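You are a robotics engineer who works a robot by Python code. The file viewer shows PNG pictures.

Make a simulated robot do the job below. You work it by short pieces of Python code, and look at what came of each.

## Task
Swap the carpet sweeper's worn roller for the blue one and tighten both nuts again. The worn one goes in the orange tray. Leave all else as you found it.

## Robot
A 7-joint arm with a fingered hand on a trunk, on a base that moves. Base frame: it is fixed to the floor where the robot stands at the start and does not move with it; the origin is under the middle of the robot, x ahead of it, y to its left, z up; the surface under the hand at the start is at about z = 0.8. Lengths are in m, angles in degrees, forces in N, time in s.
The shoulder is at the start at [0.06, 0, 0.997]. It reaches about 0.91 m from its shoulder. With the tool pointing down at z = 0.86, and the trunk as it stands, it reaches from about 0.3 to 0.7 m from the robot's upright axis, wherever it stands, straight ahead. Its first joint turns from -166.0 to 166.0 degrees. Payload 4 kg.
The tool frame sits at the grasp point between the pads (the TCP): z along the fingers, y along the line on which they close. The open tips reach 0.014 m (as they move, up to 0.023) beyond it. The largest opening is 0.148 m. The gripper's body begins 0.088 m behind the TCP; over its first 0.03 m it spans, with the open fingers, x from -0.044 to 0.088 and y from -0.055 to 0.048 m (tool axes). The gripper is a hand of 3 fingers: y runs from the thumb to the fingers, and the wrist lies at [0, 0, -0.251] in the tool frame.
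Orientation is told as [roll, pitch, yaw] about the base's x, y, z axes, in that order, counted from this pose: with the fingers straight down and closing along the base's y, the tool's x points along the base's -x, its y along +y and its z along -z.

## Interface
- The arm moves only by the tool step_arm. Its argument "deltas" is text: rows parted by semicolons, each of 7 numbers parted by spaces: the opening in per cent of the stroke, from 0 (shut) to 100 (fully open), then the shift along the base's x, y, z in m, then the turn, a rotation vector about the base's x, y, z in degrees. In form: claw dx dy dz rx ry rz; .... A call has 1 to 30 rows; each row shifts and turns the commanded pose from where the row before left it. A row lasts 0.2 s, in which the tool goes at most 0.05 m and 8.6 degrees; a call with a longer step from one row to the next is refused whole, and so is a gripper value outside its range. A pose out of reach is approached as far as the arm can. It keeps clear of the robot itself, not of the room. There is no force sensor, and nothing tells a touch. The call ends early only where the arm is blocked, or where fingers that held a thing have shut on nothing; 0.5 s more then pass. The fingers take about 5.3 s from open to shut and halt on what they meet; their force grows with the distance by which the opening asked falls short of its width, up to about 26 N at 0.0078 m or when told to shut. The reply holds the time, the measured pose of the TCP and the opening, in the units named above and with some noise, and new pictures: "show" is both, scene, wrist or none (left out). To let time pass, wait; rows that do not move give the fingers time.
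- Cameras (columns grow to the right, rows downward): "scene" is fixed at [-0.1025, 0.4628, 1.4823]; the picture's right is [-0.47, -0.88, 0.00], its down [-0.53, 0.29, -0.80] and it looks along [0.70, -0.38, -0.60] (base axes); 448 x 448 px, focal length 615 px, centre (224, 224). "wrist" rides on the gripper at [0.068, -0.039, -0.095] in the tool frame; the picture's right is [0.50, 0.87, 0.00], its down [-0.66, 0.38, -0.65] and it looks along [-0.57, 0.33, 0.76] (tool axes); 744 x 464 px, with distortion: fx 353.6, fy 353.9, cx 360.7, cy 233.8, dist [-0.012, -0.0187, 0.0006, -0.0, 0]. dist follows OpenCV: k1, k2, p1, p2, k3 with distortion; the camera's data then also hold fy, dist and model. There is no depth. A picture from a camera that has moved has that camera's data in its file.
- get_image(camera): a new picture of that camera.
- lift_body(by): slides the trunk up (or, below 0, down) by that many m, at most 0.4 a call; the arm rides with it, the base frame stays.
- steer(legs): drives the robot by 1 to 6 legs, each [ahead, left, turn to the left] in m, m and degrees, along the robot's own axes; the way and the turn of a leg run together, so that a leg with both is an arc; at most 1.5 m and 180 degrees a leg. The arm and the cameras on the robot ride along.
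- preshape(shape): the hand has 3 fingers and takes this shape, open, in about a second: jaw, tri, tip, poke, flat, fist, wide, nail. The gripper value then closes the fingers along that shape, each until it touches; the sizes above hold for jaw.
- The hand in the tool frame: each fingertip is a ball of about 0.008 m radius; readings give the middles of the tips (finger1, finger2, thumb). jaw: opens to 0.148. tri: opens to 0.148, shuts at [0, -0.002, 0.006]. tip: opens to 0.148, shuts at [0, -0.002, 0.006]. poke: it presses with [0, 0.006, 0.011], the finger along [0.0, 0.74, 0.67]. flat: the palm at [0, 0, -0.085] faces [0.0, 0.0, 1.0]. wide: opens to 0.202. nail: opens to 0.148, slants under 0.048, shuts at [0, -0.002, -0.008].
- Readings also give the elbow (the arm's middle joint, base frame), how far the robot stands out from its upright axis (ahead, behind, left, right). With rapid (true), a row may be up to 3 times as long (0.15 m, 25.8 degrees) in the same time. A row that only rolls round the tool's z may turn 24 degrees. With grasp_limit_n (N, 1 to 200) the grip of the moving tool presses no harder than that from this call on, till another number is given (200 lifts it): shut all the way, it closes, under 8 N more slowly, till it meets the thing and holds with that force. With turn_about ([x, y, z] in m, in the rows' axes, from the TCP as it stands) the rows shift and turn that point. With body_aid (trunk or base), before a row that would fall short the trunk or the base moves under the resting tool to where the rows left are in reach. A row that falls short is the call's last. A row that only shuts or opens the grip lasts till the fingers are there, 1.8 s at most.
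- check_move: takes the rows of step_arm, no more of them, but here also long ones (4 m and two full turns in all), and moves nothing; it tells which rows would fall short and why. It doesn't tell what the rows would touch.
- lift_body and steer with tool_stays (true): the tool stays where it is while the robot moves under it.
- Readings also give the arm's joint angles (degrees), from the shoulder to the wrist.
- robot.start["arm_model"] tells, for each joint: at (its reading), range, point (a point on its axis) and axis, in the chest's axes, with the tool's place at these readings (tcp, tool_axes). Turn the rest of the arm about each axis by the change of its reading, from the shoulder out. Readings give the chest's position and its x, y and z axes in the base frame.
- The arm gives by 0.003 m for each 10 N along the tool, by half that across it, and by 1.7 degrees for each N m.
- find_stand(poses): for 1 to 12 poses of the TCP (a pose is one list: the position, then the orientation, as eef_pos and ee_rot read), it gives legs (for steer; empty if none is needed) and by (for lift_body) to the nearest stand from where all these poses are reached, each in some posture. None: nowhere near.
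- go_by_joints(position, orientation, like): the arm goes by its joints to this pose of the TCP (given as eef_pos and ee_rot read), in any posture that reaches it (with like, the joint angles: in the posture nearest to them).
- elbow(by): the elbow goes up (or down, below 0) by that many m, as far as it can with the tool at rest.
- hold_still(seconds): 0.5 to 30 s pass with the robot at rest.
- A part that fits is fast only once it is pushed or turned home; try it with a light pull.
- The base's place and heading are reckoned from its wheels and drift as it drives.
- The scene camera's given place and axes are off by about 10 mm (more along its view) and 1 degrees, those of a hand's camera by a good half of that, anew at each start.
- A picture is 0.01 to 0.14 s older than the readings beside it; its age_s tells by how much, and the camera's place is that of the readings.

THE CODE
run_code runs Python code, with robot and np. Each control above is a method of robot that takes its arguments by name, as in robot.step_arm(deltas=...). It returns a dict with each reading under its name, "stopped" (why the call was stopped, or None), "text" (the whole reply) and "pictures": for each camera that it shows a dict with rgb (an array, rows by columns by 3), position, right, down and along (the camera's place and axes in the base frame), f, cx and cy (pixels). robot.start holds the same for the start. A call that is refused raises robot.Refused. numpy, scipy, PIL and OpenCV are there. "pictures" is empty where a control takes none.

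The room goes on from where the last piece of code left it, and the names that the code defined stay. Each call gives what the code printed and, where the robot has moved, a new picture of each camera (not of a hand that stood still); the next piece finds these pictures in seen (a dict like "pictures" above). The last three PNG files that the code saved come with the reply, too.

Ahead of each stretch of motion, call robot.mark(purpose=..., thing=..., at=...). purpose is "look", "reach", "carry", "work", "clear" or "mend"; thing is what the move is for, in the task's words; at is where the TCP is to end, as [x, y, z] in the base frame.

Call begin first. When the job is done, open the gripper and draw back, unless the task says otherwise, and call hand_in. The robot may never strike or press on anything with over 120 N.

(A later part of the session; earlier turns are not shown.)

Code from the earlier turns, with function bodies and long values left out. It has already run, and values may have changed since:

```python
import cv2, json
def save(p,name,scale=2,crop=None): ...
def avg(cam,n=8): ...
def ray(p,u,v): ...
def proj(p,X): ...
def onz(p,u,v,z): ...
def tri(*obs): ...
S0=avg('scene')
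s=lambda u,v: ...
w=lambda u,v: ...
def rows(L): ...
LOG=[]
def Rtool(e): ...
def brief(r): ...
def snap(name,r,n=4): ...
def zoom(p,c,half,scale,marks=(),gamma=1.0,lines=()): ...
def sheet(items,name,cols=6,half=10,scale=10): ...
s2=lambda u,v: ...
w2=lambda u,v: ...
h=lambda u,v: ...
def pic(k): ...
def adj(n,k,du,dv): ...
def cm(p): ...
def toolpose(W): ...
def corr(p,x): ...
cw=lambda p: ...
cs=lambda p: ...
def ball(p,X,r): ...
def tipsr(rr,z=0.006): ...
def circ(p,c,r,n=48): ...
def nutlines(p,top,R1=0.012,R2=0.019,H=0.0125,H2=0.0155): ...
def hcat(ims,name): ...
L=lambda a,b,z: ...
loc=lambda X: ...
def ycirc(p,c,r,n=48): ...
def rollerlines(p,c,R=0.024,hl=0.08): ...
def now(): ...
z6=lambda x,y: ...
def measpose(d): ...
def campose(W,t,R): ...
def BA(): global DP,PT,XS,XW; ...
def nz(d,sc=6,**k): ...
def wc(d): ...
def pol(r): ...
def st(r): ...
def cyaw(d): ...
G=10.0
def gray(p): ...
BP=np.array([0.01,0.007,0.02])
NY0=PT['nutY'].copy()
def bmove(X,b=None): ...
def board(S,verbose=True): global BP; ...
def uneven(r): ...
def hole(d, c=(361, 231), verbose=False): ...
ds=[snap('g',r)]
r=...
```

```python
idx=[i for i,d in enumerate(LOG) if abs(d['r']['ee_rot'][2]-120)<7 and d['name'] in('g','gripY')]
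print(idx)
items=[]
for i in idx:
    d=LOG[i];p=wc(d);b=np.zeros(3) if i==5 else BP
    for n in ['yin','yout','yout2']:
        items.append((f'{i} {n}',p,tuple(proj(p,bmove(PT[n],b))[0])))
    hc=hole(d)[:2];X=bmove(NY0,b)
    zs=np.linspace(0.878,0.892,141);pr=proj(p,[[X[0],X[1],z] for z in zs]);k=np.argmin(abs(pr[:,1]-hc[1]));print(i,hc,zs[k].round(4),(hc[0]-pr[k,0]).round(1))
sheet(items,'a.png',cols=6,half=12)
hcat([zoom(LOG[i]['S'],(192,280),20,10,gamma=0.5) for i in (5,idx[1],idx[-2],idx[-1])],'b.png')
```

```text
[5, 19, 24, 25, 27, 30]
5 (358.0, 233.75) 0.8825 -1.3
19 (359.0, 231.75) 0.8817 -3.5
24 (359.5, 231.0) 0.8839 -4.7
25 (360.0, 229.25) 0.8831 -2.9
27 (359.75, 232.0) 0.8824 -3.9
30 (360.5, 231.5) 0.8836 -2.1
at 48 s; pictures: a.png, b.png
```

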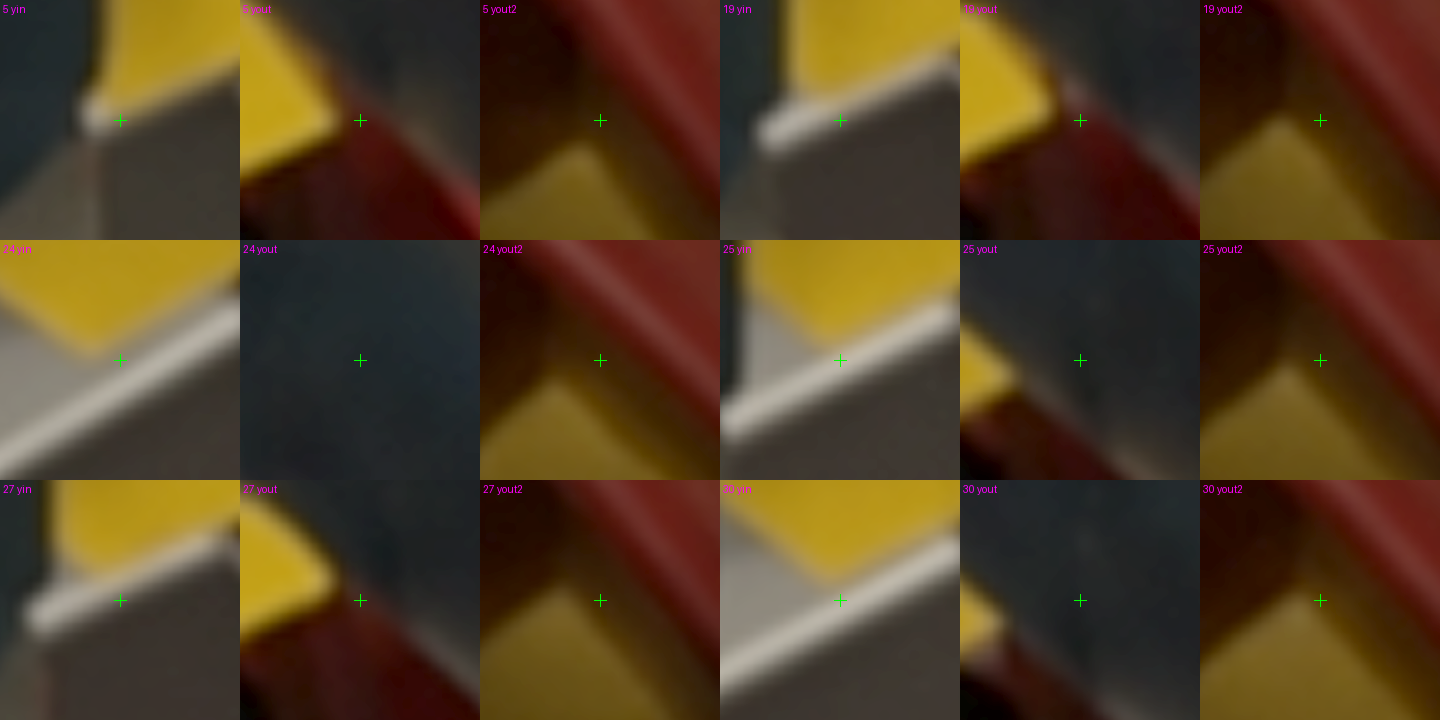

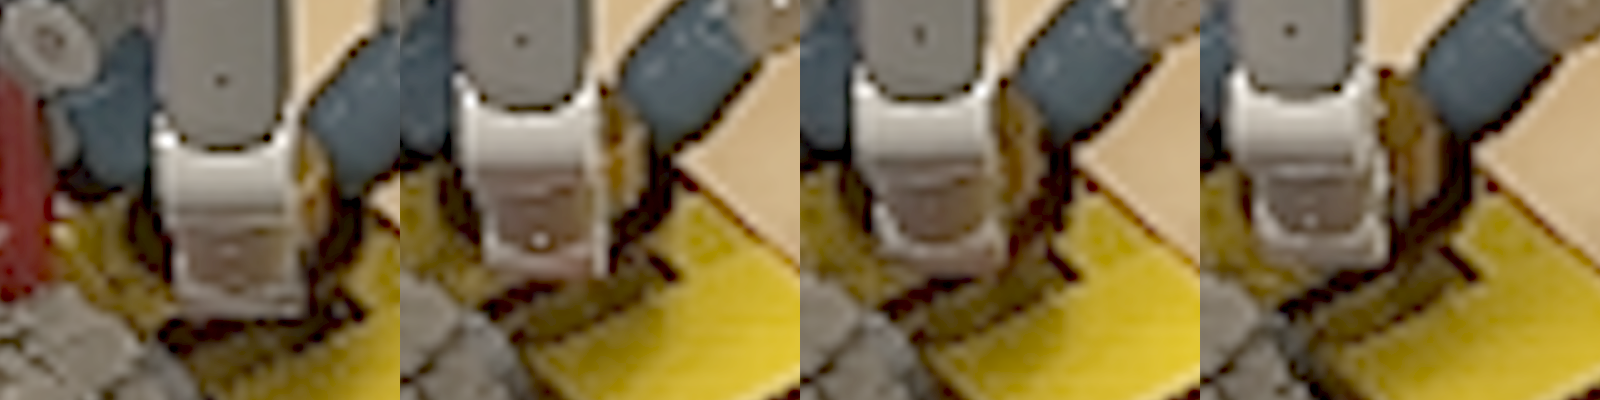

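```python
def spin(total,g,dz=0,dxy=(0,0),step=23.5):
    n=int(np.ceil(abs(total)/step));return [[g,dxy[0]/n,dxy[1]/n,dz/n,0,0,total/n]]*n
def nutz(d,N0,names,fn='a.png'):
    p=wc(d);hc=hole(d)[:2];X=bmove(N0)
    zs=np.linspace(0.878,0.90,221);pr=proj(p,[[X[0],X[1],z] for z in zs]);k=np.argmin(abs(pr[:,1]-hc[1]));print('hole',hc,'nut z',zs[k].round(4),'du',(hc[0]-pr[k,0]).round(1))
    return [(f'{n}',p,tuple(proj(p,bmove(PT[n]))[0])) for n in names]
r=robot.step_arm(deltas=rows([[24,0,0,0,0,0,0],[24,-0.0003,0,0.002,0,0,-4]]+spin(-344,24)+[[22,0,0,-0.0039,0,0,-8.4],[G,0,0,0,0,0,0]]),show='none');st(r)
ds=[snap('g',r)];print(cyaw(ds[-1]));it=nutz(ds[-1],NY0,['yin','yout2'])
if not uneven(r):
    r=robot.step_arm(deltas=rows(spin(350,G,0.001)+[[G,0,0,0.002,0,0,6.4]]),show='none');st(r)
    ds.append(snap('g',r));print(cyaw(ds[-1]));it+=nutz(ds[-1],NY0,['yin','yout2'])
sheet(it,'b.png',cols=4,half=12)
hcat([nz(d,5) for d in ds],'a.png');board(ds[-1]['S'])
```

```text
None t 54.2 [0.5314, 0.1928, 0.8868] [0.0, -0.2, 121.8] w 0.0218 rad [19.8 20.8 17.6] lag [-0.1  0.4  0.1] z [5.2 6.2 5.7] j -35.5 -19.1 161.8
(array([0.5314, 0.1946, 0.8871]), array([ 3.0000e-02, -2.0000e-01,  1.2176e+02]))
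hole (359.0, 234.0) nut z 0.8826 du -3.9
None t 57.8 [0.5309, 0.194, 0.8877] [0.1, 0.2, 118.3] w 0.0205 rad [16.5 17.2 17.6] lag [-0.5  1.4  0.1] z [5.  4.9 5.7] j 14.3 58.4 -158.1
(array([0.5307, 0.1951, 0.8868]), array([1.1000e-01, 1.3000e-01, 1.1836e+02]))
hole (360.25, 232.75) nut z 0.8833 du -4.1
board 18 [0.0125 0.008 ] 1.53 res 0.13 0.99 nutY [0.5292 0.1936 0.8822]
at 58 s; pictures: scene, wrist, b.png, a.png
```

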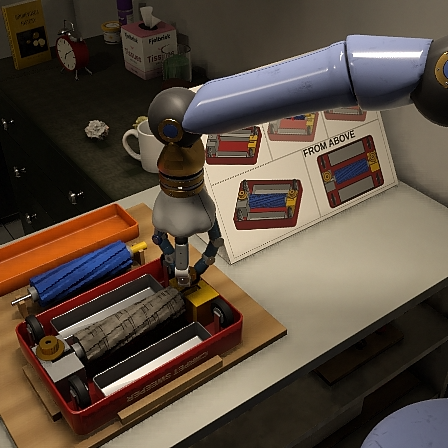

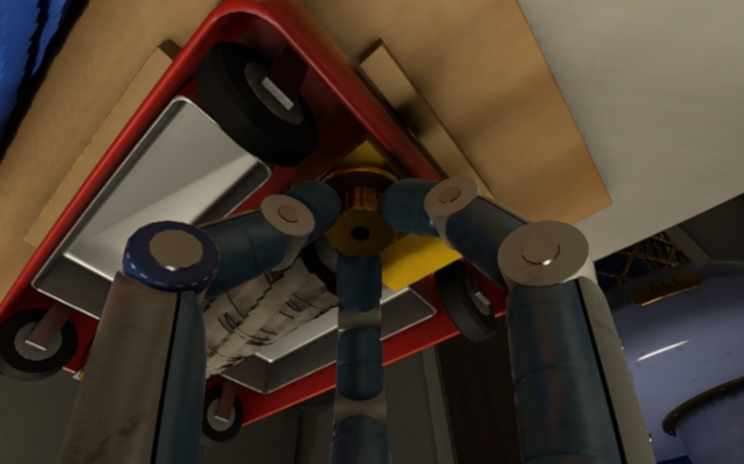

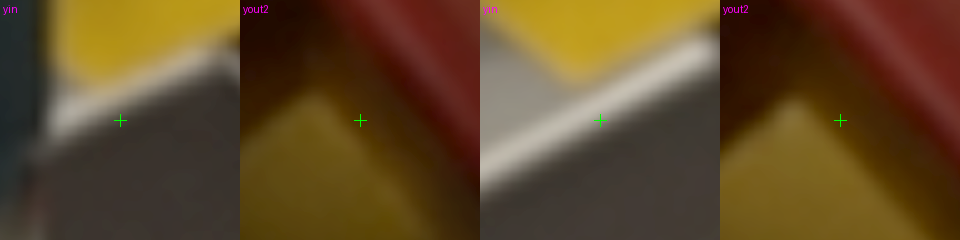

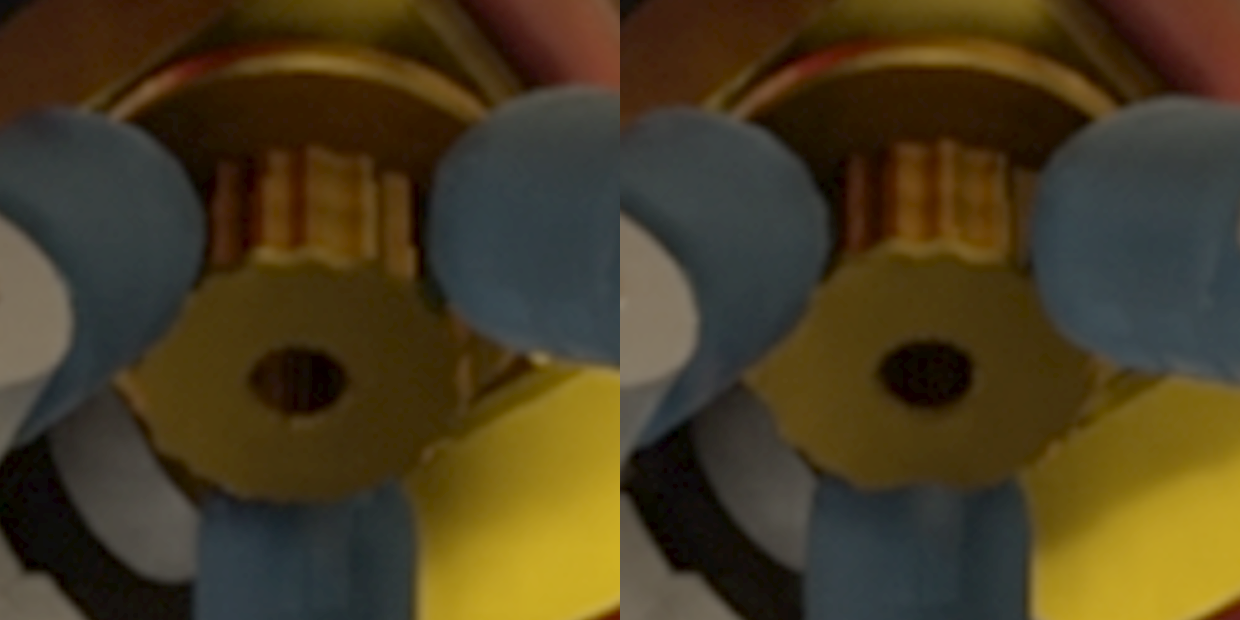

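```python
def unscrew_cycle(dxy=(0,0),dz0=-0.002,N0=NY0,names=('yin','yout2'),A=356.4):
    global r
    r=robot.step_arm(deltas=rows([[24,0,0,0,0,0,0],[24,dxy[0],dxy[1],0.001,0,0,-6]]+spin(-A+14,24)+[[22,0,0,dz0-0.001,0,0,-8],[G,0,0,0,0,0,0],[G,0,0,0,0,0,0]]),show='none');st(r)
    ds=[snap('g',r)];print(cyaw(ds[-1]));it=nutz(ds[-1],N0,names)
    if not uneven(r):
        r=robot.step_arm(deltas=rows([[G,0,0,0,0,0,8]]+spin(A-8,G,0.003)),show='none');st(r)
        ds.append(snap('g',r));print(cyaw(ds[-1]));it+=nutz(ds[-1],N0,names)
    sheet(it,'b.png',cols=4,half=12)
    hcat([nz(d,5) for d in ds],'a.png');board(ds[-1]['S'])
unscrew_cycle((-0.0003,0.0005))
```

```text
None t 63.9 [0.5304, 0.1951, 0.8872] [-0.1, 0.0, 121.9] w 0.0212 rad [18.6 17.2 18. ] lag [-0.7 -0.4  0.4] z [4.8 4.5 5.9] j -35.0 -18.0 162.5
(array([0.5299, 0.1962, 0.8872]), array([-1.500e-01, -3.000e-02,  1.218e+02]))
hole (361.25, 232.25) nut z 0.8841 du -4.9
None t 67.6 [0.5289, 0.1945, 0.8907] [0.0, 0.0, 118.5] w 0.0199 rad [18.2 17.4 18. ] lag [-1.  -0.1  0.4] z [4.6 6.5 5.9] j 14.8 59.2 -158.0
(array([0.5295, 0.1945, 0.8916]), array([8.0000e-02, 2.0000e-02, 1.1859e+02]))
hole (360.25, 231.5) nut z 0.8881 du -1.7
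board 18 [0.0125 0.0079] 1.5 res 0.17 0.96 nutY [0.5291 0.1935 0.8822]
at 68 s; pictures: scene, wrist, b.png, a.png
```

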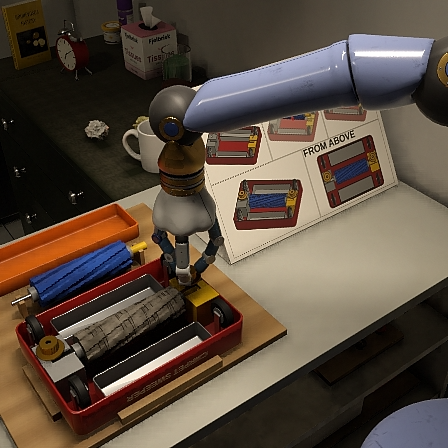

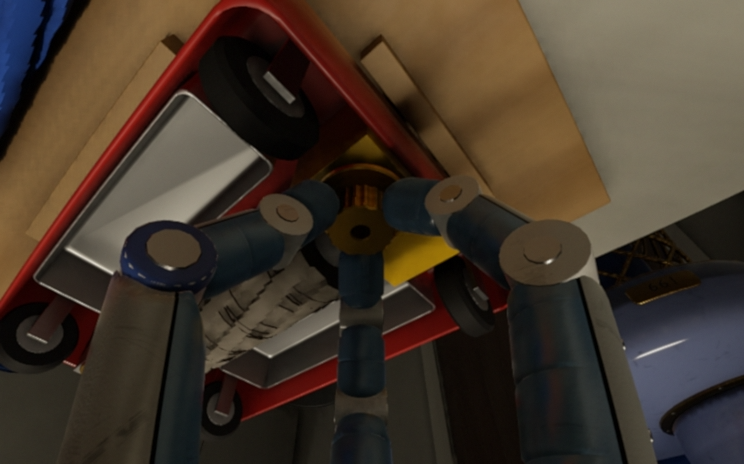

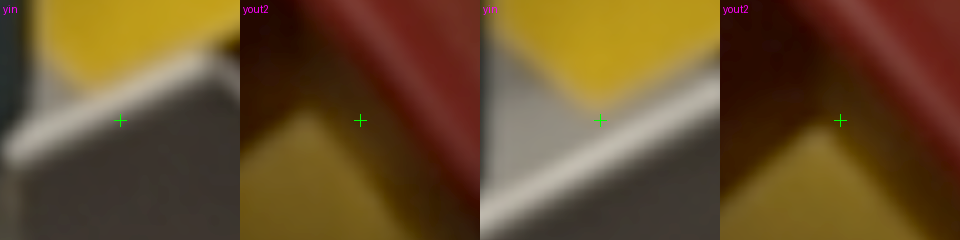

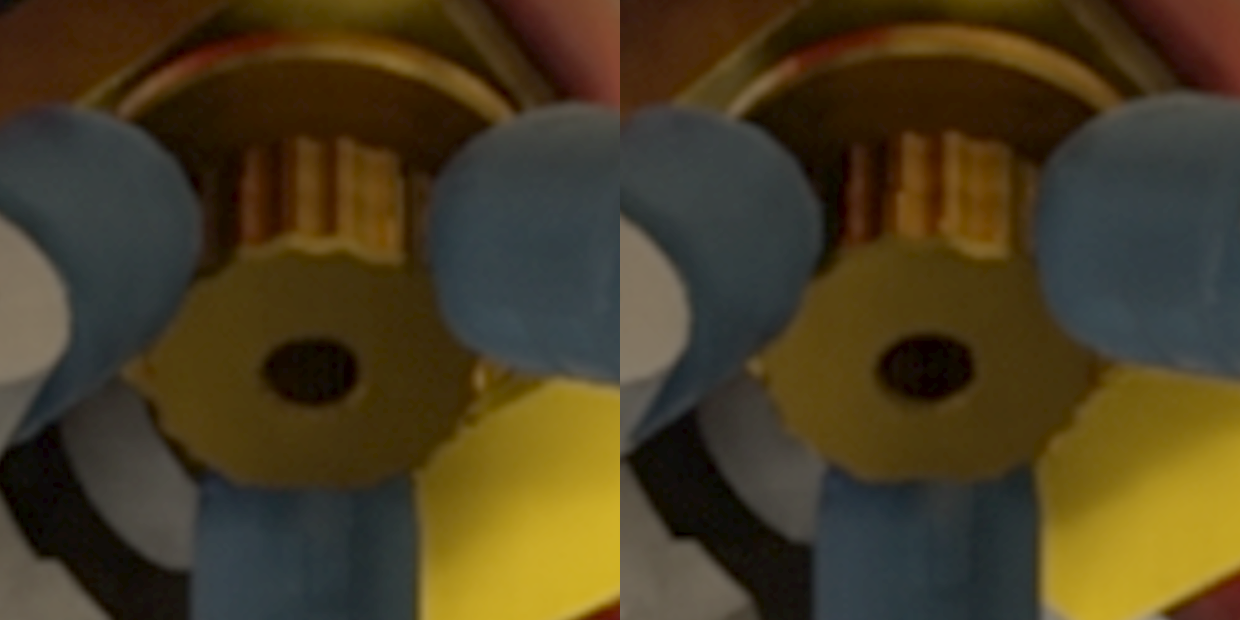

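```python
CMD=dict(p=np.array([0.5298,0.1945,0.8908]),yaw=118.4,g=G)
HIST=[]
def run(RW,**k):
    global r
    r=robot.step_arm(deltas=rows(RW),show='none',**k);A=np.array(RW,float)
    CMD['p']=CMD['p']+A[:,1:4].round(5).sum(0);CMD['yaw']+=A[:,6].sum();CMD['g']=A[-1,0]
    st(r);print('   cmd',CMD['p'].round(4),round(CMD['yaw'],1))
    if r['stopped']: print(r['text'])
    return r
def snp(name,n=4):
    d=snap(name,r,n);d['cmd']=(CMD['p'].copy(),CMD['yaw']);print('   #',len(LOG)-1,'meas-cmd',((measpose(d)[0]-CMD['p'])*1000).round(1));return d
robot.mark(purpose='carry',thing='nut from the yellow block',at=[0.48,0.055,0.819])
run([[G,0,0,0.003,0,0,0],[G,0,0,0.005,0,0,0],[G,0,0,0.008,0,0,0],[G,0,0,0.008,0,0,0]])
d=snp('liftY');print(hole(d));board(d['S'])
print('table',tri((cs(S0),293.8,339.3),(DP[0],324.6,79)))
print('card back',tri((cs(S0),171.5,212.6),(DP[1],496,306),(wc(LOG[7]),717,232)))
q=cs(S0)
for c in [(172,447),(300,369),(440,285),(0,245),(170,180),(0,412)]: print(onz(q,*c,0.80).round(3))
zoom(d['S'],(192,280),30,12,gamma=0.6).save('a.png')
```

```text
None t 68.9 [0.5295, 0.1965, 0.9146] [-0.1, -0.1, 118.3] w 0.02 rad [18.3 17.  16.7] lag [-0.2  0.6 -0.4] z [4.7 5.8 6.1] j 15.0 60.2 -159.0
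   cmd [0.5298 0.1945 0.9148] 118.4
   # 35 meas-cmd [-0.5  1.5  0.5]
(360.25, 232.5, 0.94)
board 18 [0.0126 0.008 ] 1.53 res 0.13 1.06 nutY [0.5292 0.1936 0.8822]
table (array([0.4037, 0.0837, 0.8005]), [0.0003, 0.0003])
card back (array([0.7796, 0.1115, 0.8046]), [0.0009, 0.0001, 0.0008])
[0.327 0.317 0.8  ]
[0.353 0.107 0.8  ]
[ 0.388 -0.192  0.8  ]
[0.842 0.418 0.8  ]
[0.89  0.065 0.8  ]
[0.484 0.496 0.8  ]
at 69 s; pictures: scene, wrist, a.png
```

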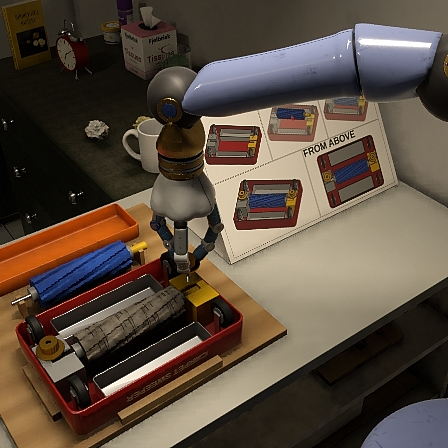

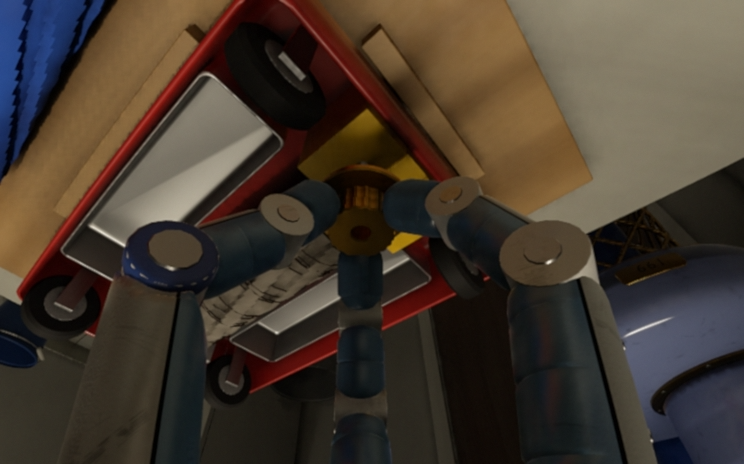

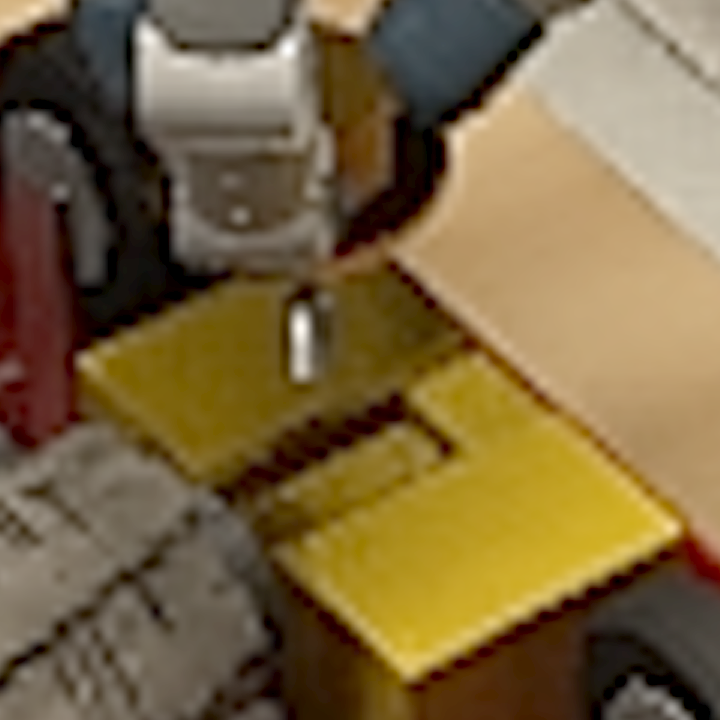

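```python
def path(pts,yaw=None,g=None,n=None,v=0.02,ease=True,yawspan=(0,1),gspan=(0,1)):
    # smooth (corner-rounded) path from the commanded pose through pts
    Q=np.array([CMD['p']]+[np.array(p,float) for p in pts])
    for it in range(4):
        if len(Q)<3: break
        N=[Q[0]]
        for i in range(len(Q)-1):
            a,b=Q[i],Q[i+1]
            if i>0:N.append(.75*a+.25*b)
            if i<len(Q)-2:N.append(.25*a+.75*b)
        Q=np.array(N+[Q[-1]])
    S=np.r_[0,np.cumsum(np.linalg.norm(np.diff(Q,axis=0),axis=1))]
    dy=0 if yaw is None else yaw-CMD['yaw'];g1=CMD['g'] if g is None else g
    if n is None: n=int(max(np.ceil(S[-1]/v),np.ceil(abs(dy)/8.4/(yawspan[1]-yawspan[0])),1))
    u=np.linspace(0,1,n+1);e=0.4*u+0.6*(3*u*u-2*u**3) if ease else u
    Pp=np.stack([np.interp(e*S[-1],S,Q[:,k]) for k in range(3)],1)
    Y=dy*np.clip((u-yawspan[0])/(yawspan[1]-yawspan[0]),0,1);Gs=CMD['g']+(g1-CMD['g'])*np.clip((u-gspan[0])/(gspan[1]-gspan[0]),0,1)
    return [[Gs[i+1],*(Pp[i+1]-Pp[i]),0,0,Y[i+1]-Y[i]] for i in range(n)]
PARK1=np.array([0.485,0.055,0.8185])
RW=path([[0.485,0.055,0.92],PARK1+[0,0,0.008]],yaw=-40,n=13)
try: run(RW)
except robot.Refused as e:
    print('refused',e);run(path([[0.485,0.055,0.92],PARK1+[0,0,0.008]],yaw=0,n=15))
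d=snp('prePark');print(hole(d))
run([[G,0,0,-0.004,0,0,0],[G,0,0,-0.0025,0,0,0],[G,0,0,-0.0015,0,0,0]])
d2=snp('park');print(hole(d2))
c=proj(cs(S0),PARK1-[0,0,0.01])[0]
hcat([zoom(x['S'],c,25,12,gamma=0.7) for x in (d,d2)],'a.png')
```

```text
refused row 1 steps farther than a row can; nothing moved
None t 72.4 [0.4862, 0.0545, 0.828] [0.1, 0.1, 0.1] w 0.0205 rad [18.  17.  16.7] lag [ 0.7  0.6 -0.4] z [5.2 5.8 6.1] j 20.0 33.9 -64.3
   cmd [0.485  0.055  0.8265] 0.0
   # 36 meas-cmd [0.8 0.2 1.8]
(361.25, 232.75, 0.95)
None t 73.3 [0.4849, 0.0556, 0.8184] [0.1, 0.1, 0.3] w 0.0205 rad [18.  17.  16.7] lag [ 0.7  0.6 -0.4] z [5.2 5.8 6.1] j 19.5 33.3 -63.8
   cmd [0.485  0.055  0.8185] 0.0
   # 37 meas-cmd [0.1 0.8 1. ]
(361.25, 232.75, 0.95)
at 73 s; pictures: scene, wrist, a.png
```

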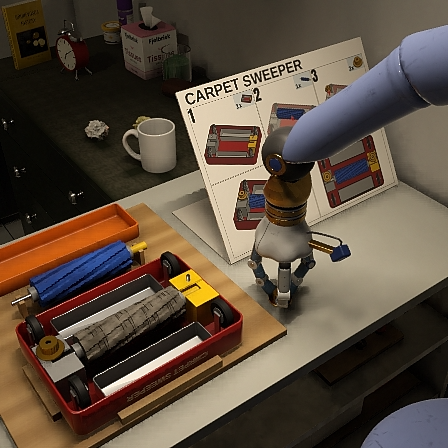

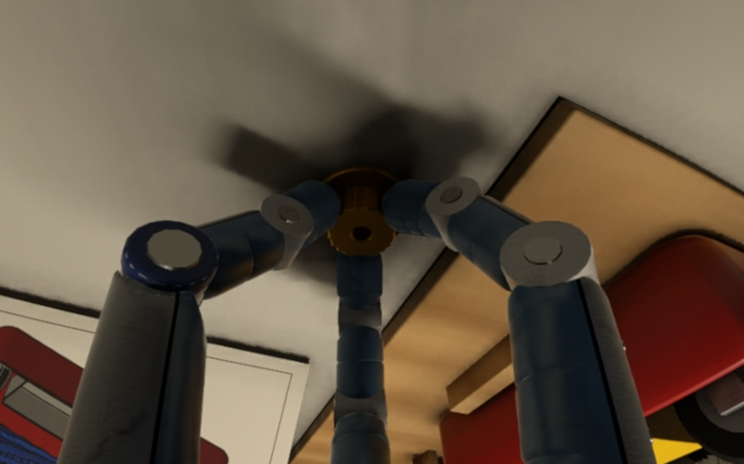

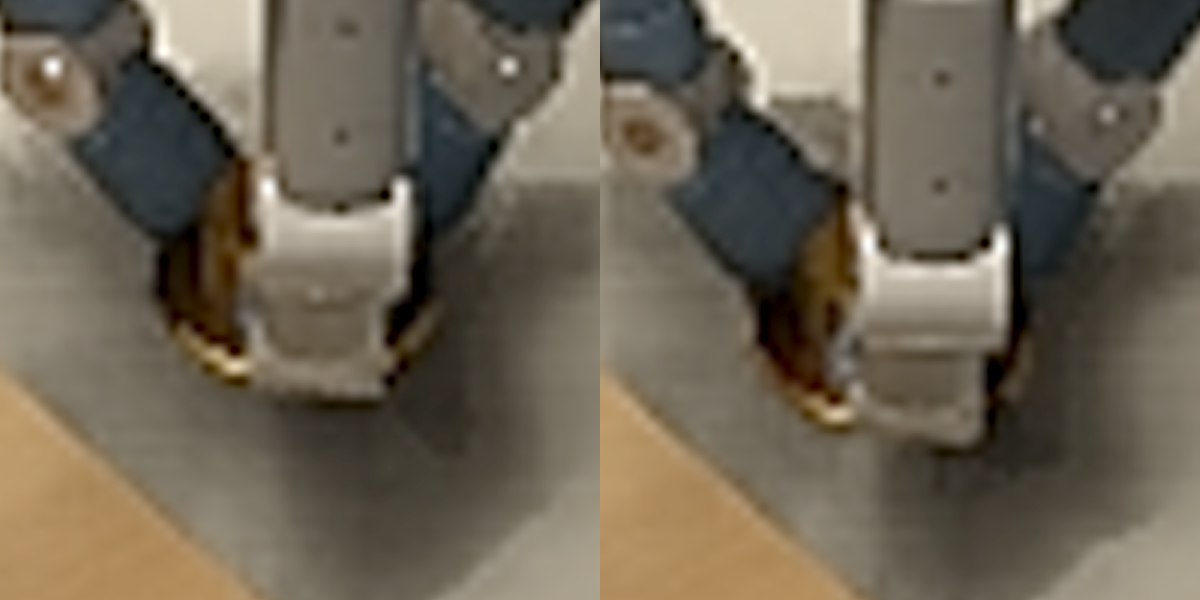

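```python
NG0=PT['nutG'].copy();NG=bmove(NG0);print(NG)
robot.mark(purpose='clear',thing='nut from the yellow block',at=[0.485,0.055,0.84])
run([[24,0,0,0,0,0,0]])
d=snp('parked');print(hole(d));PARK1_HOLE=hole(d)
robot.mark(purpose='reach',thing='nut on the grey block',at=[NG[0],NG[1],0.8845])
RW=[[24,0,0,0.008,0,0,0]];CMD['p']+=[0,0,0.008]
RW+=path([[0.485,0.055,0.95],[0.49,0.15,0.95],[0.493,0.33,0.945]],yaw=-140,n=17);CMD['p']-=[0,0,0.008]
run(RW)
d=snp('toG');board(d['S']);save(d['W'],'a.png',2)
print(robot.check_move(deltas=rows([[22,*(np.array([NG[0],NG[1],0.8845])-CMD['p']),0,0,-78],[22,0,0,0,0,0,120],[22,0,0,0,0,0,120],[22,0,0,0,0,0,110]]))['text'])
```

```text
[0.49534813 0.41347146 0.88198025]
None t 74.6 [0.4851, 0.0556, 0.8189] [0.1, 0.0, 0.3] w 0.0344 rad [24.8 25.2 25. ] lag [-1.1  0.7 -0.5] z [6.1 6.1 5.6] j 19.5 33.4 -63.8
   cmd [0.485  0.055  0.8185] 0.0
   # 38 meas-cmd [0.3 0.8 1.5]
(361.75, 230.75, 0.92)
None t 78.7 [0.4935, 0.3305, 0.9461] [-0.1, -0.1, -140.3] w 0.0347 rad [24.8 25.5 25. ] lag [-1.1 -0.4 -0.5] z [6.1 6.  5.6] j -28.5 14.6 93.1
   cmd [0.493 0.33  0.945] -140.0
   # 39 meas-cmd [0.3 0.9 1.1]
board 16 [0.0124 0.008 ] 1.48 res 0.16 0.92 nutY [0.529  0.1936 0.8822]
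every row is in reach
fingertips at the last pose, as now bent (base frame): [[0.501, 0.389, 0.878], [0.471, 0.421, 0.878], [0.514, 0.43, 0.878]]
at 79 s; pictures: scene, wrist, a.png
```

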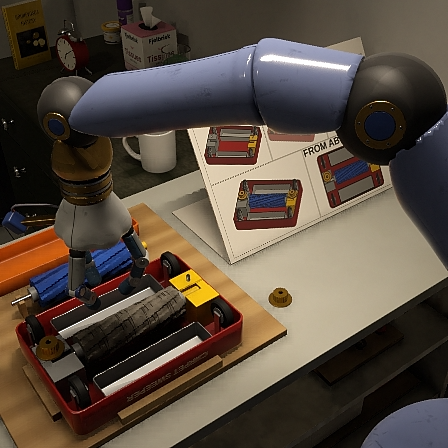

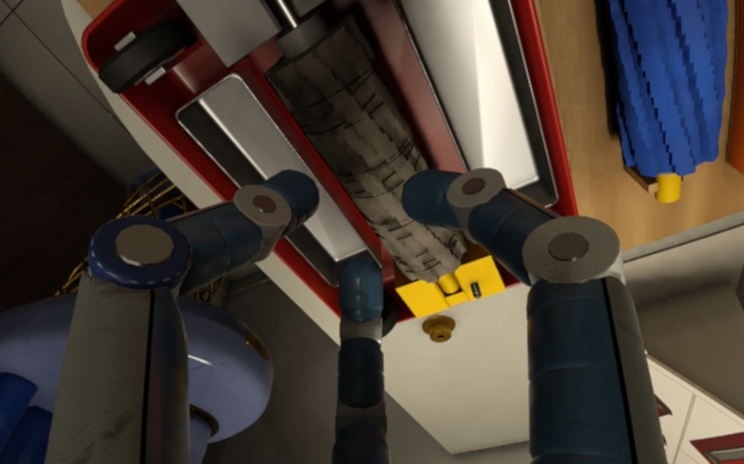

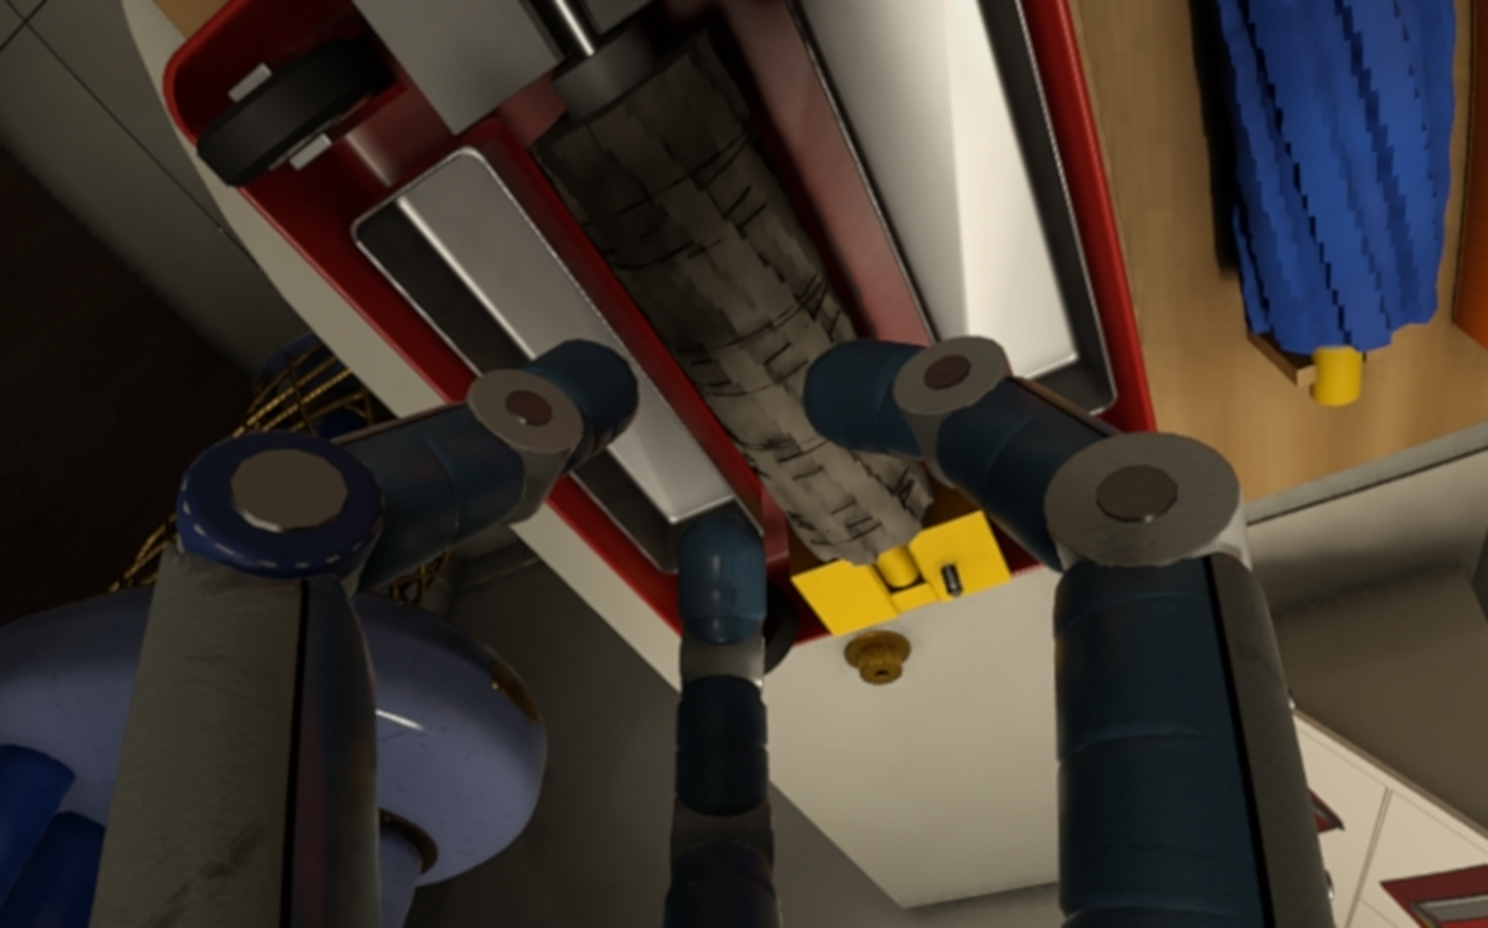

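```python
p=wc(LOG[39]);print('gin',onz(p,*h(456,135),0.8664),bmove(PT['gin']))
run(path([[0.4955,0.4142,0.94],[0.4955,0.4142,0.902]],yaw=-212,g=22,n=9))
d=snp('overG');board(d['S']);p=wc(d)
c=proj(p,NG)[0];hc=hole(d,c);print(c,hc,onz(p,*hc[:2],0.8822))
zoom(p,(362,195),(110,90),6,gamma=0.6,lines=nutlines(p,NG,R1=0.0117,R2=0.0185,H=0.0125,H2=0.0155)).save('a.png')
```

```text
gin [0.44810789 0.38403742 0.8664    ] [0.44699951 0.38267784 0.86510978]
None t 80.9 [0.4953, 0.4151, 0.902] [0.0, -0.2, 147.9] w 0.0333 rad [24.  24.2 24.5] lag [ 0.9 -0.8  0.1] z [6.  6.4 6.5] j -43.8 -0.5 165.3
   cmd [0.4955 0.4142 0.902 ] -212.0
   # 40 meas-cmd [-0.5  1.5 -0. ]
board 13 [0.0125 0.0079] 1.49 res 0.17 1.0 nutY [0.5291 0.1935 0.8822]
[365.57977521 203.10220169] (np.float64(362.5797752053118), np.float64(205.85220168859374), 0.68) [0.49423065 0.41467633 0.8822    ]
at 81 s; pictures: scene, wrist, a.png
```

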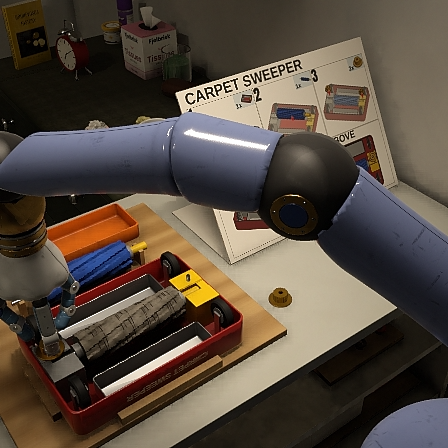

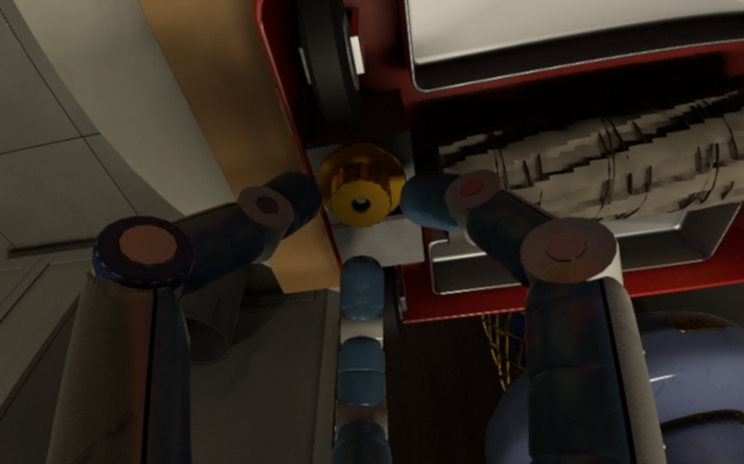

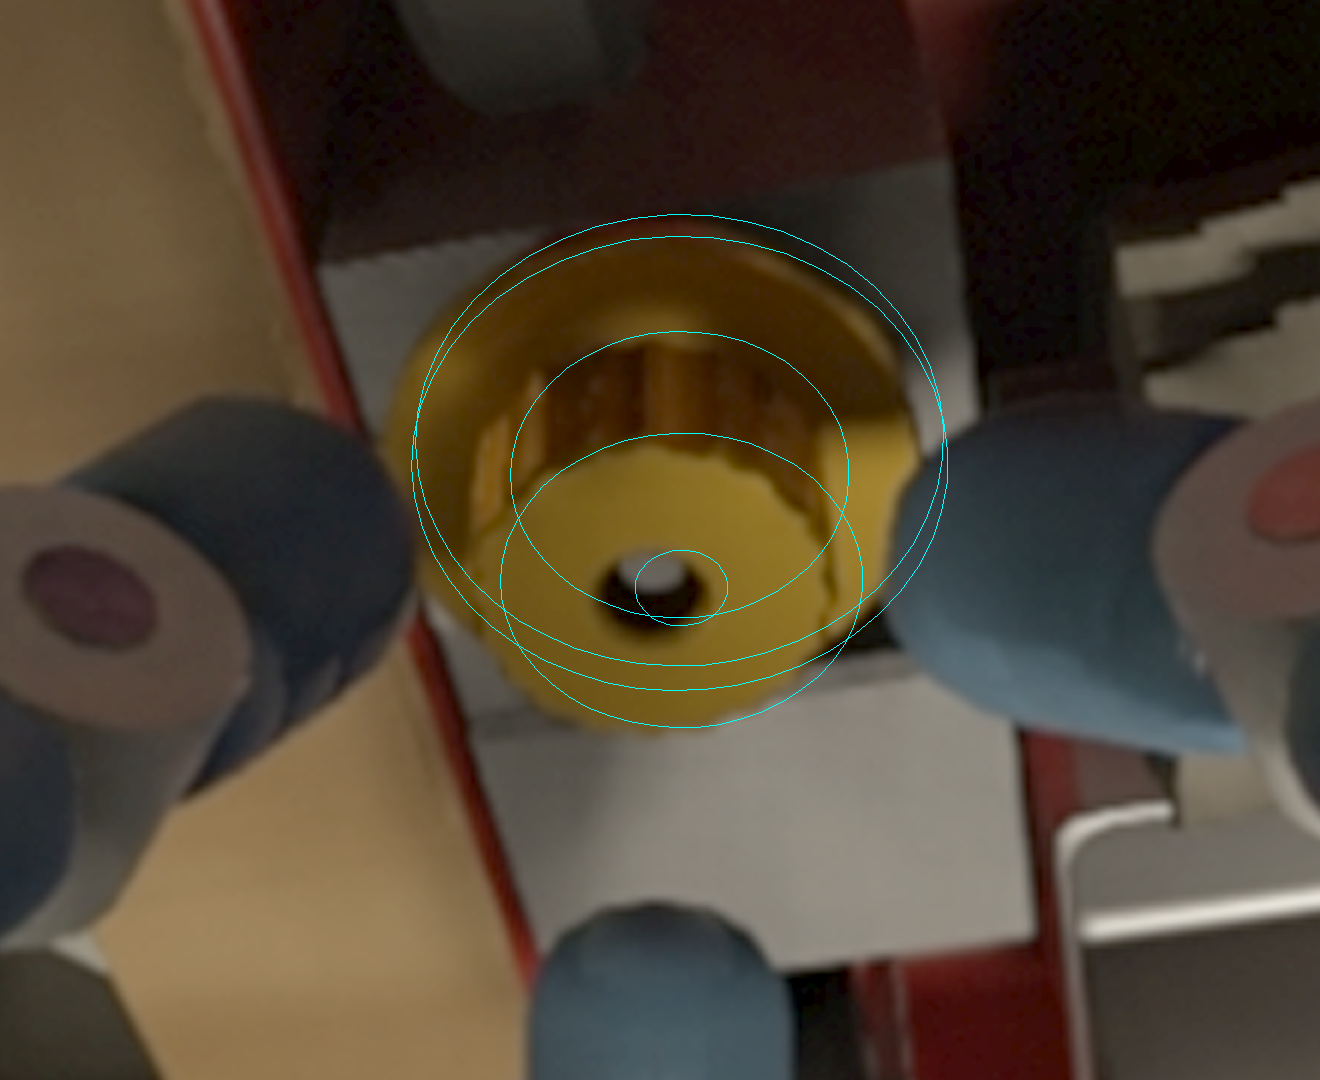

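```python
run([[22,-0.0002,-0.0003,-0.007,0,0,0],[22,0,0,-0.007,0,0,0],[22,0,0,-0.004,0,0,0]])
d=snp('atG');print(hole(d))
robot.mark(purpose='work',thing='nut on the grey block',at=CMD['p'].tolist())
run([[G,0,0,0,0,0,0],[G,0,0,0,0,0,0]],grasp_limit_n=24)
ds=[snp('g')];print(hole(ds[-1]))
for i in range(2):
    if uneven(r): break
    run([[G,0,0,0,0,0,4.5]]*2);ds.append(snp('g'));print(hole(ds[-1]))
hcat([nz(d,4.5) for d in ds],'a.png')
```

```text
None t 81.7 [0.4955, 0.4141, 0.8834] [0.0, -0.2, 148.1] w 0.0333 rad [24.  24.2 24.5] lag [ 0.9 -0.8  0.1] z [6.  6.4 6.5] j -43.8 -0.6 165.1
   cmd [0.4953 0.4139 0.884 ] -212.0
   # 41 meas-cmd [0.1 0.8 0.4]
(358.0, 233.75, 0.87)
None t 83.2 [0.4953, 0.4146, 0.8832] [-0.1, -0.2, 148.1] w 0.0207 rad [15.8 16.2 17.3] lag [ 0.4 -0.3  0.1] z [5.1 4.8 5.2] j -43.8 -0.6 165.2
   cmd [0.4953 0.4139 0.884 ] -212.0
   # 42 meas-cmd [-0.   1.3  0.1]
(359.25, 235.0, 0.85)
None t 84.1 [0.4958, 0.4143, 0.8837] [-0.2, -0.2, 156.6] w 0.021 rad [15.3 16.8 17.3] lag [2.3 3.  0.1] z [2.9 5.1 5.2] j -42.9 0.9 157.1
   cmd [0.4953 0.4139 0.884 ] -203.0
   # 43 meas-cmd [ 0.7  1.7 -0.6]
(358.0, 236.75, 0.66)
None t 84.9 [0.4959, 0.4143, 0.8838] [-0.3, -0.1, 165.4] w 0.0211 rad [15.3 16.8 17.3] lag [2.3 3.  0.1] z [2.9 5.1 5.2] j -42.2 2.5 148.9
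   cmd [0.4953 0.4139 0.884 ] -194.0
   # 44 meas-cmd [0.9 0.5 0.4]
(358.0, 236.75, 0.59)
at 85 s; pictures: scene, wrist, a.png
```

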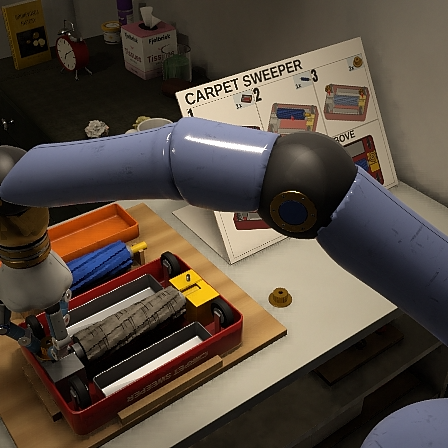

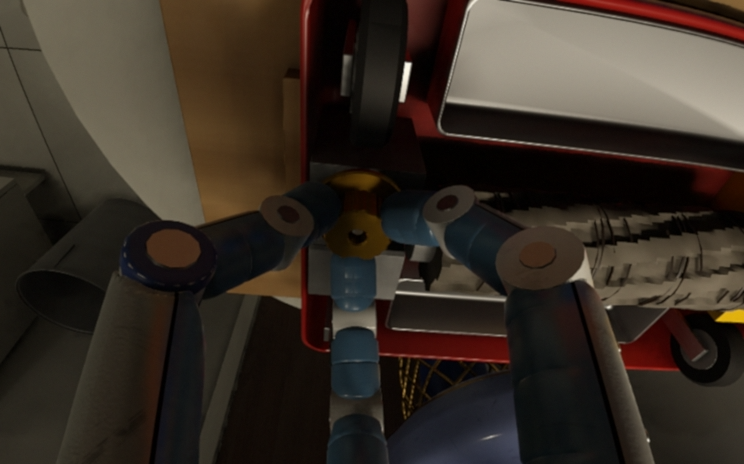

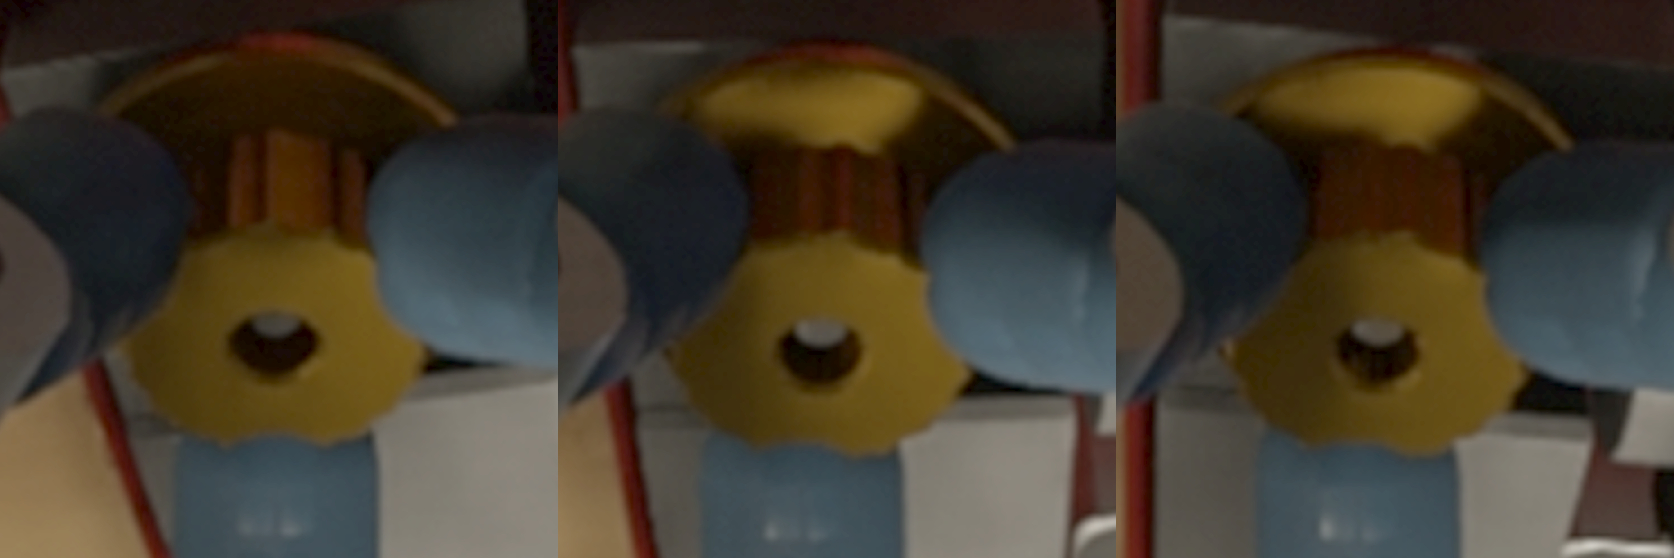

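```python
board(LOG[-1]['S'])
ds=[LOG[-1]]
for i in range(2):
    run([[G,0,0,0,0,0,5]]*2);ds.append(snp('g'));print(hole(ds[-1]))
    P_=pol(r)
    if abs(P_[:,1]).max()>3.6 or np.ptp(P_[:,0])>4 or P_[:2,1].sum()<2: break
hcat([nz(d,4.5) for d in ds],'a.png');board(LOG[-1]['S'])
```

```text
board 13 [0.0122 0.0077] 1.47 res 0.2 0.67 nutY [0.5288 0.1933 0.8822]
None t 85.7 [0.4942, 0.4141, 0.8834] [-0.1, -0.2, 175.7] w 0.0222 rad [17.  14.3 17.3] lag [-5.4 -4.8  0.1] z [5.  4.  5.2] j -41.3 4.4 139.3
   cmd [0.4953 0.4139 0.884 ] -184.0
   # 45 meas-cmd [-1.1 -0.4 -0.5]
(361.25, 231.5, 0.69)
board 13 [0.012  0.0072] 1.27 res 0.19 0.74 nutY [0.5286 0.1929 0.8822]
at 86 s; pictures: scene, wrist, a.png
```

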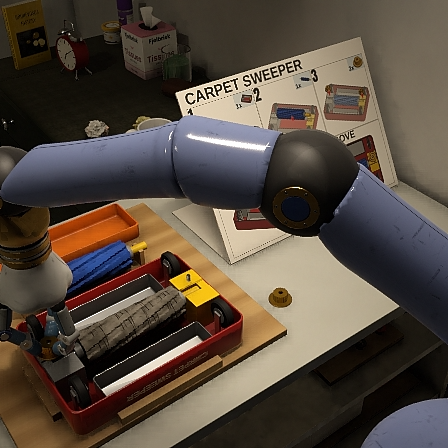

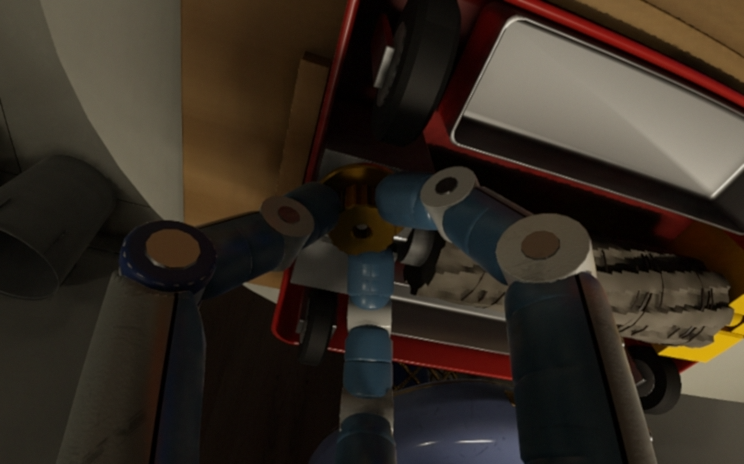

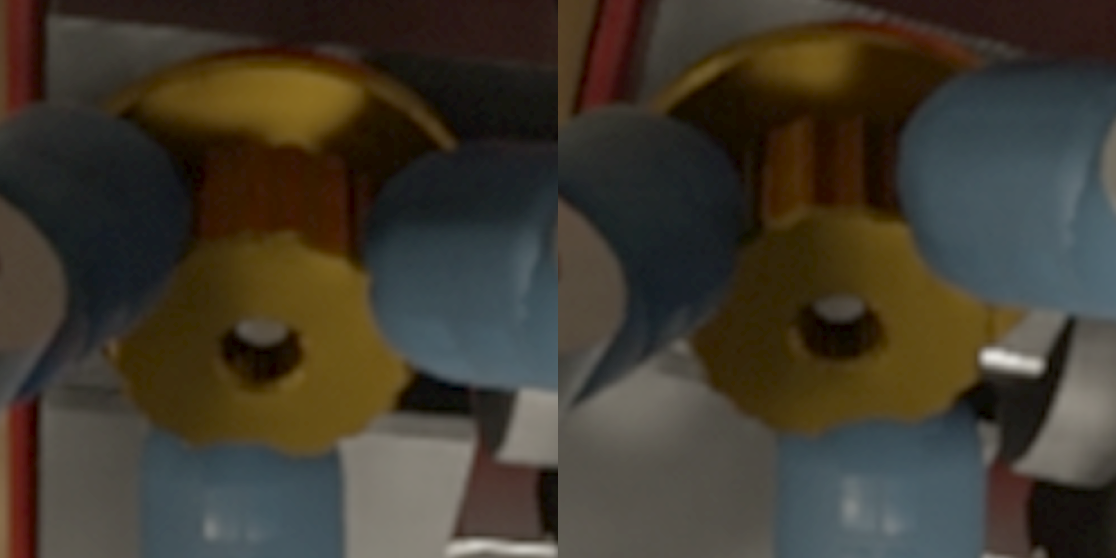

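```python
run([[G,0,0,0,0,0,0]],grasp_limit_n=7);d=snp('g');print(hole(d));board(d['S'])
```

```text
None t 86.4 [0.4949, 0.4141, 0.8847] [-0.2, -0.3, 175.9] w 0.0222 rad [16.4 16.  18.2] lag [-2.8 -1.1 -0.4] z [4.8 5.1 5.5] j -41.3 4.4 139.2
   cmd [0.4953 0.4139 0.884 ] -184.0
   # 46 meas-cmd [-0.9  0.6  0.2]
(359.75, 231.75, 0.68)
board 13 [0.0121 0.0072] 1.24 res 0.2 0.81 nutY [0.5288 0.1928 0.8822]
at 86 s; pictures: scene, wrist
```

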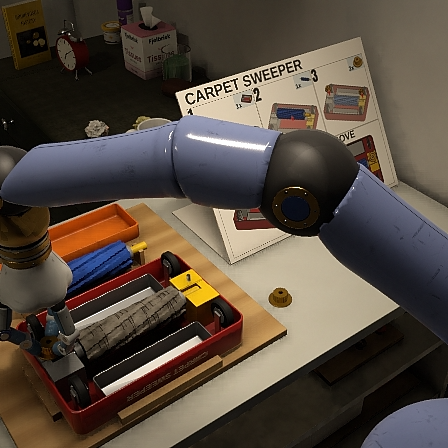

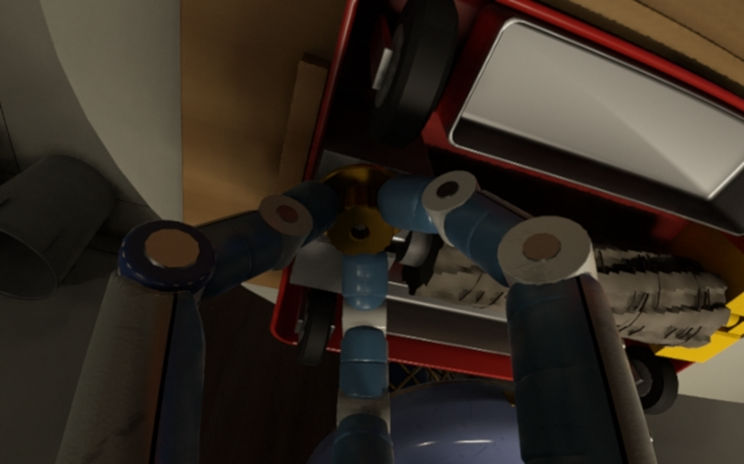

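```python
ds=[LOG[-1]]
run(spin(60,G,0.0002,dxy=(0.0004,-0.0004),step=12));ds.append(snp('g'));print(hole(ds[-1]))
if not uneven(r):
    run(spin(260,G,0.0009,step=20));ds.append(snp('g'));print(hole(ds[-1]))
hcat([nz(d,4.5) for d in ds],'a.png');board(LOG[-1]['S']);print(r['text'])
```

```text
None t 87.9 [0.4966, 0.4131, 0.8848] [-0.1, 0.1, -123.8] w 0.0217 rad [17.7 18.  18.5] lag [-0.4  0.8 -0.1] z [5.3 4.9 6. ] j -35.6 16.7 83.8
   cmd [0.4957 0.4135 0.8842] -124.0
   # 47 meas-cmd [-0.1  0.7  0.2]
(360.0, 231.75, 0.57)
None t 90.9 [0.4966, 0.4144, 0.8853] [0.3, -0.1, 136.1] w 0.0227 rad [17.1 17.8 18.9] lag [-0.8  1.3  0. ] z [5.1 5.4 4.8] j -19.0 61.4 -160.3
   cmd [0.4957 0.4135 0.8851] 136.0
   # 48 meas-cmd [0.7 0.9 0.8]
(358.0, 234.0, 0.93)
board 14 [0.0126 0.0073] 1.41 res 0.15 0.64 nutY [0.5292 0.1929 0.8822]
time_s: 90.9
eef_pos: [0.4966, 0.4144, 0.8853]
ee_rot: [0.3, -0.1, 136.1]
gripper_width: 0.0227
shape: jaw
fingertips: [[0.0152, 0.0078, 0.0051], [-0.0161, 0.0078, 0.0054], [0.0, -0.0189, 0.0048]]
joint angles: [-19.0, 62.0, 61.4, 55.8, -50.9, 85.3, -160.3]
elbow: [0.3371, 0.131, 1.1392]
joints allow a turn about the tool's z of: [360.0, -10.0]
trunk travel left (down, up): [-0.432, 0.158]
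robot x, y, heading: [-0.0021, 0.0003, -0.0]
stands out: [0.603, 0.285, 0.466, 0.261]
chest position: [0.0013, 0.0001, 0.9978]
chest axes: [[1.0, 0.0001, -0.0003], [-0.0001, 1.0, -0.0005], [0.0003, 0.0005, 1.0]]
at 91 s; pictures: scene, wrist, a.png
```

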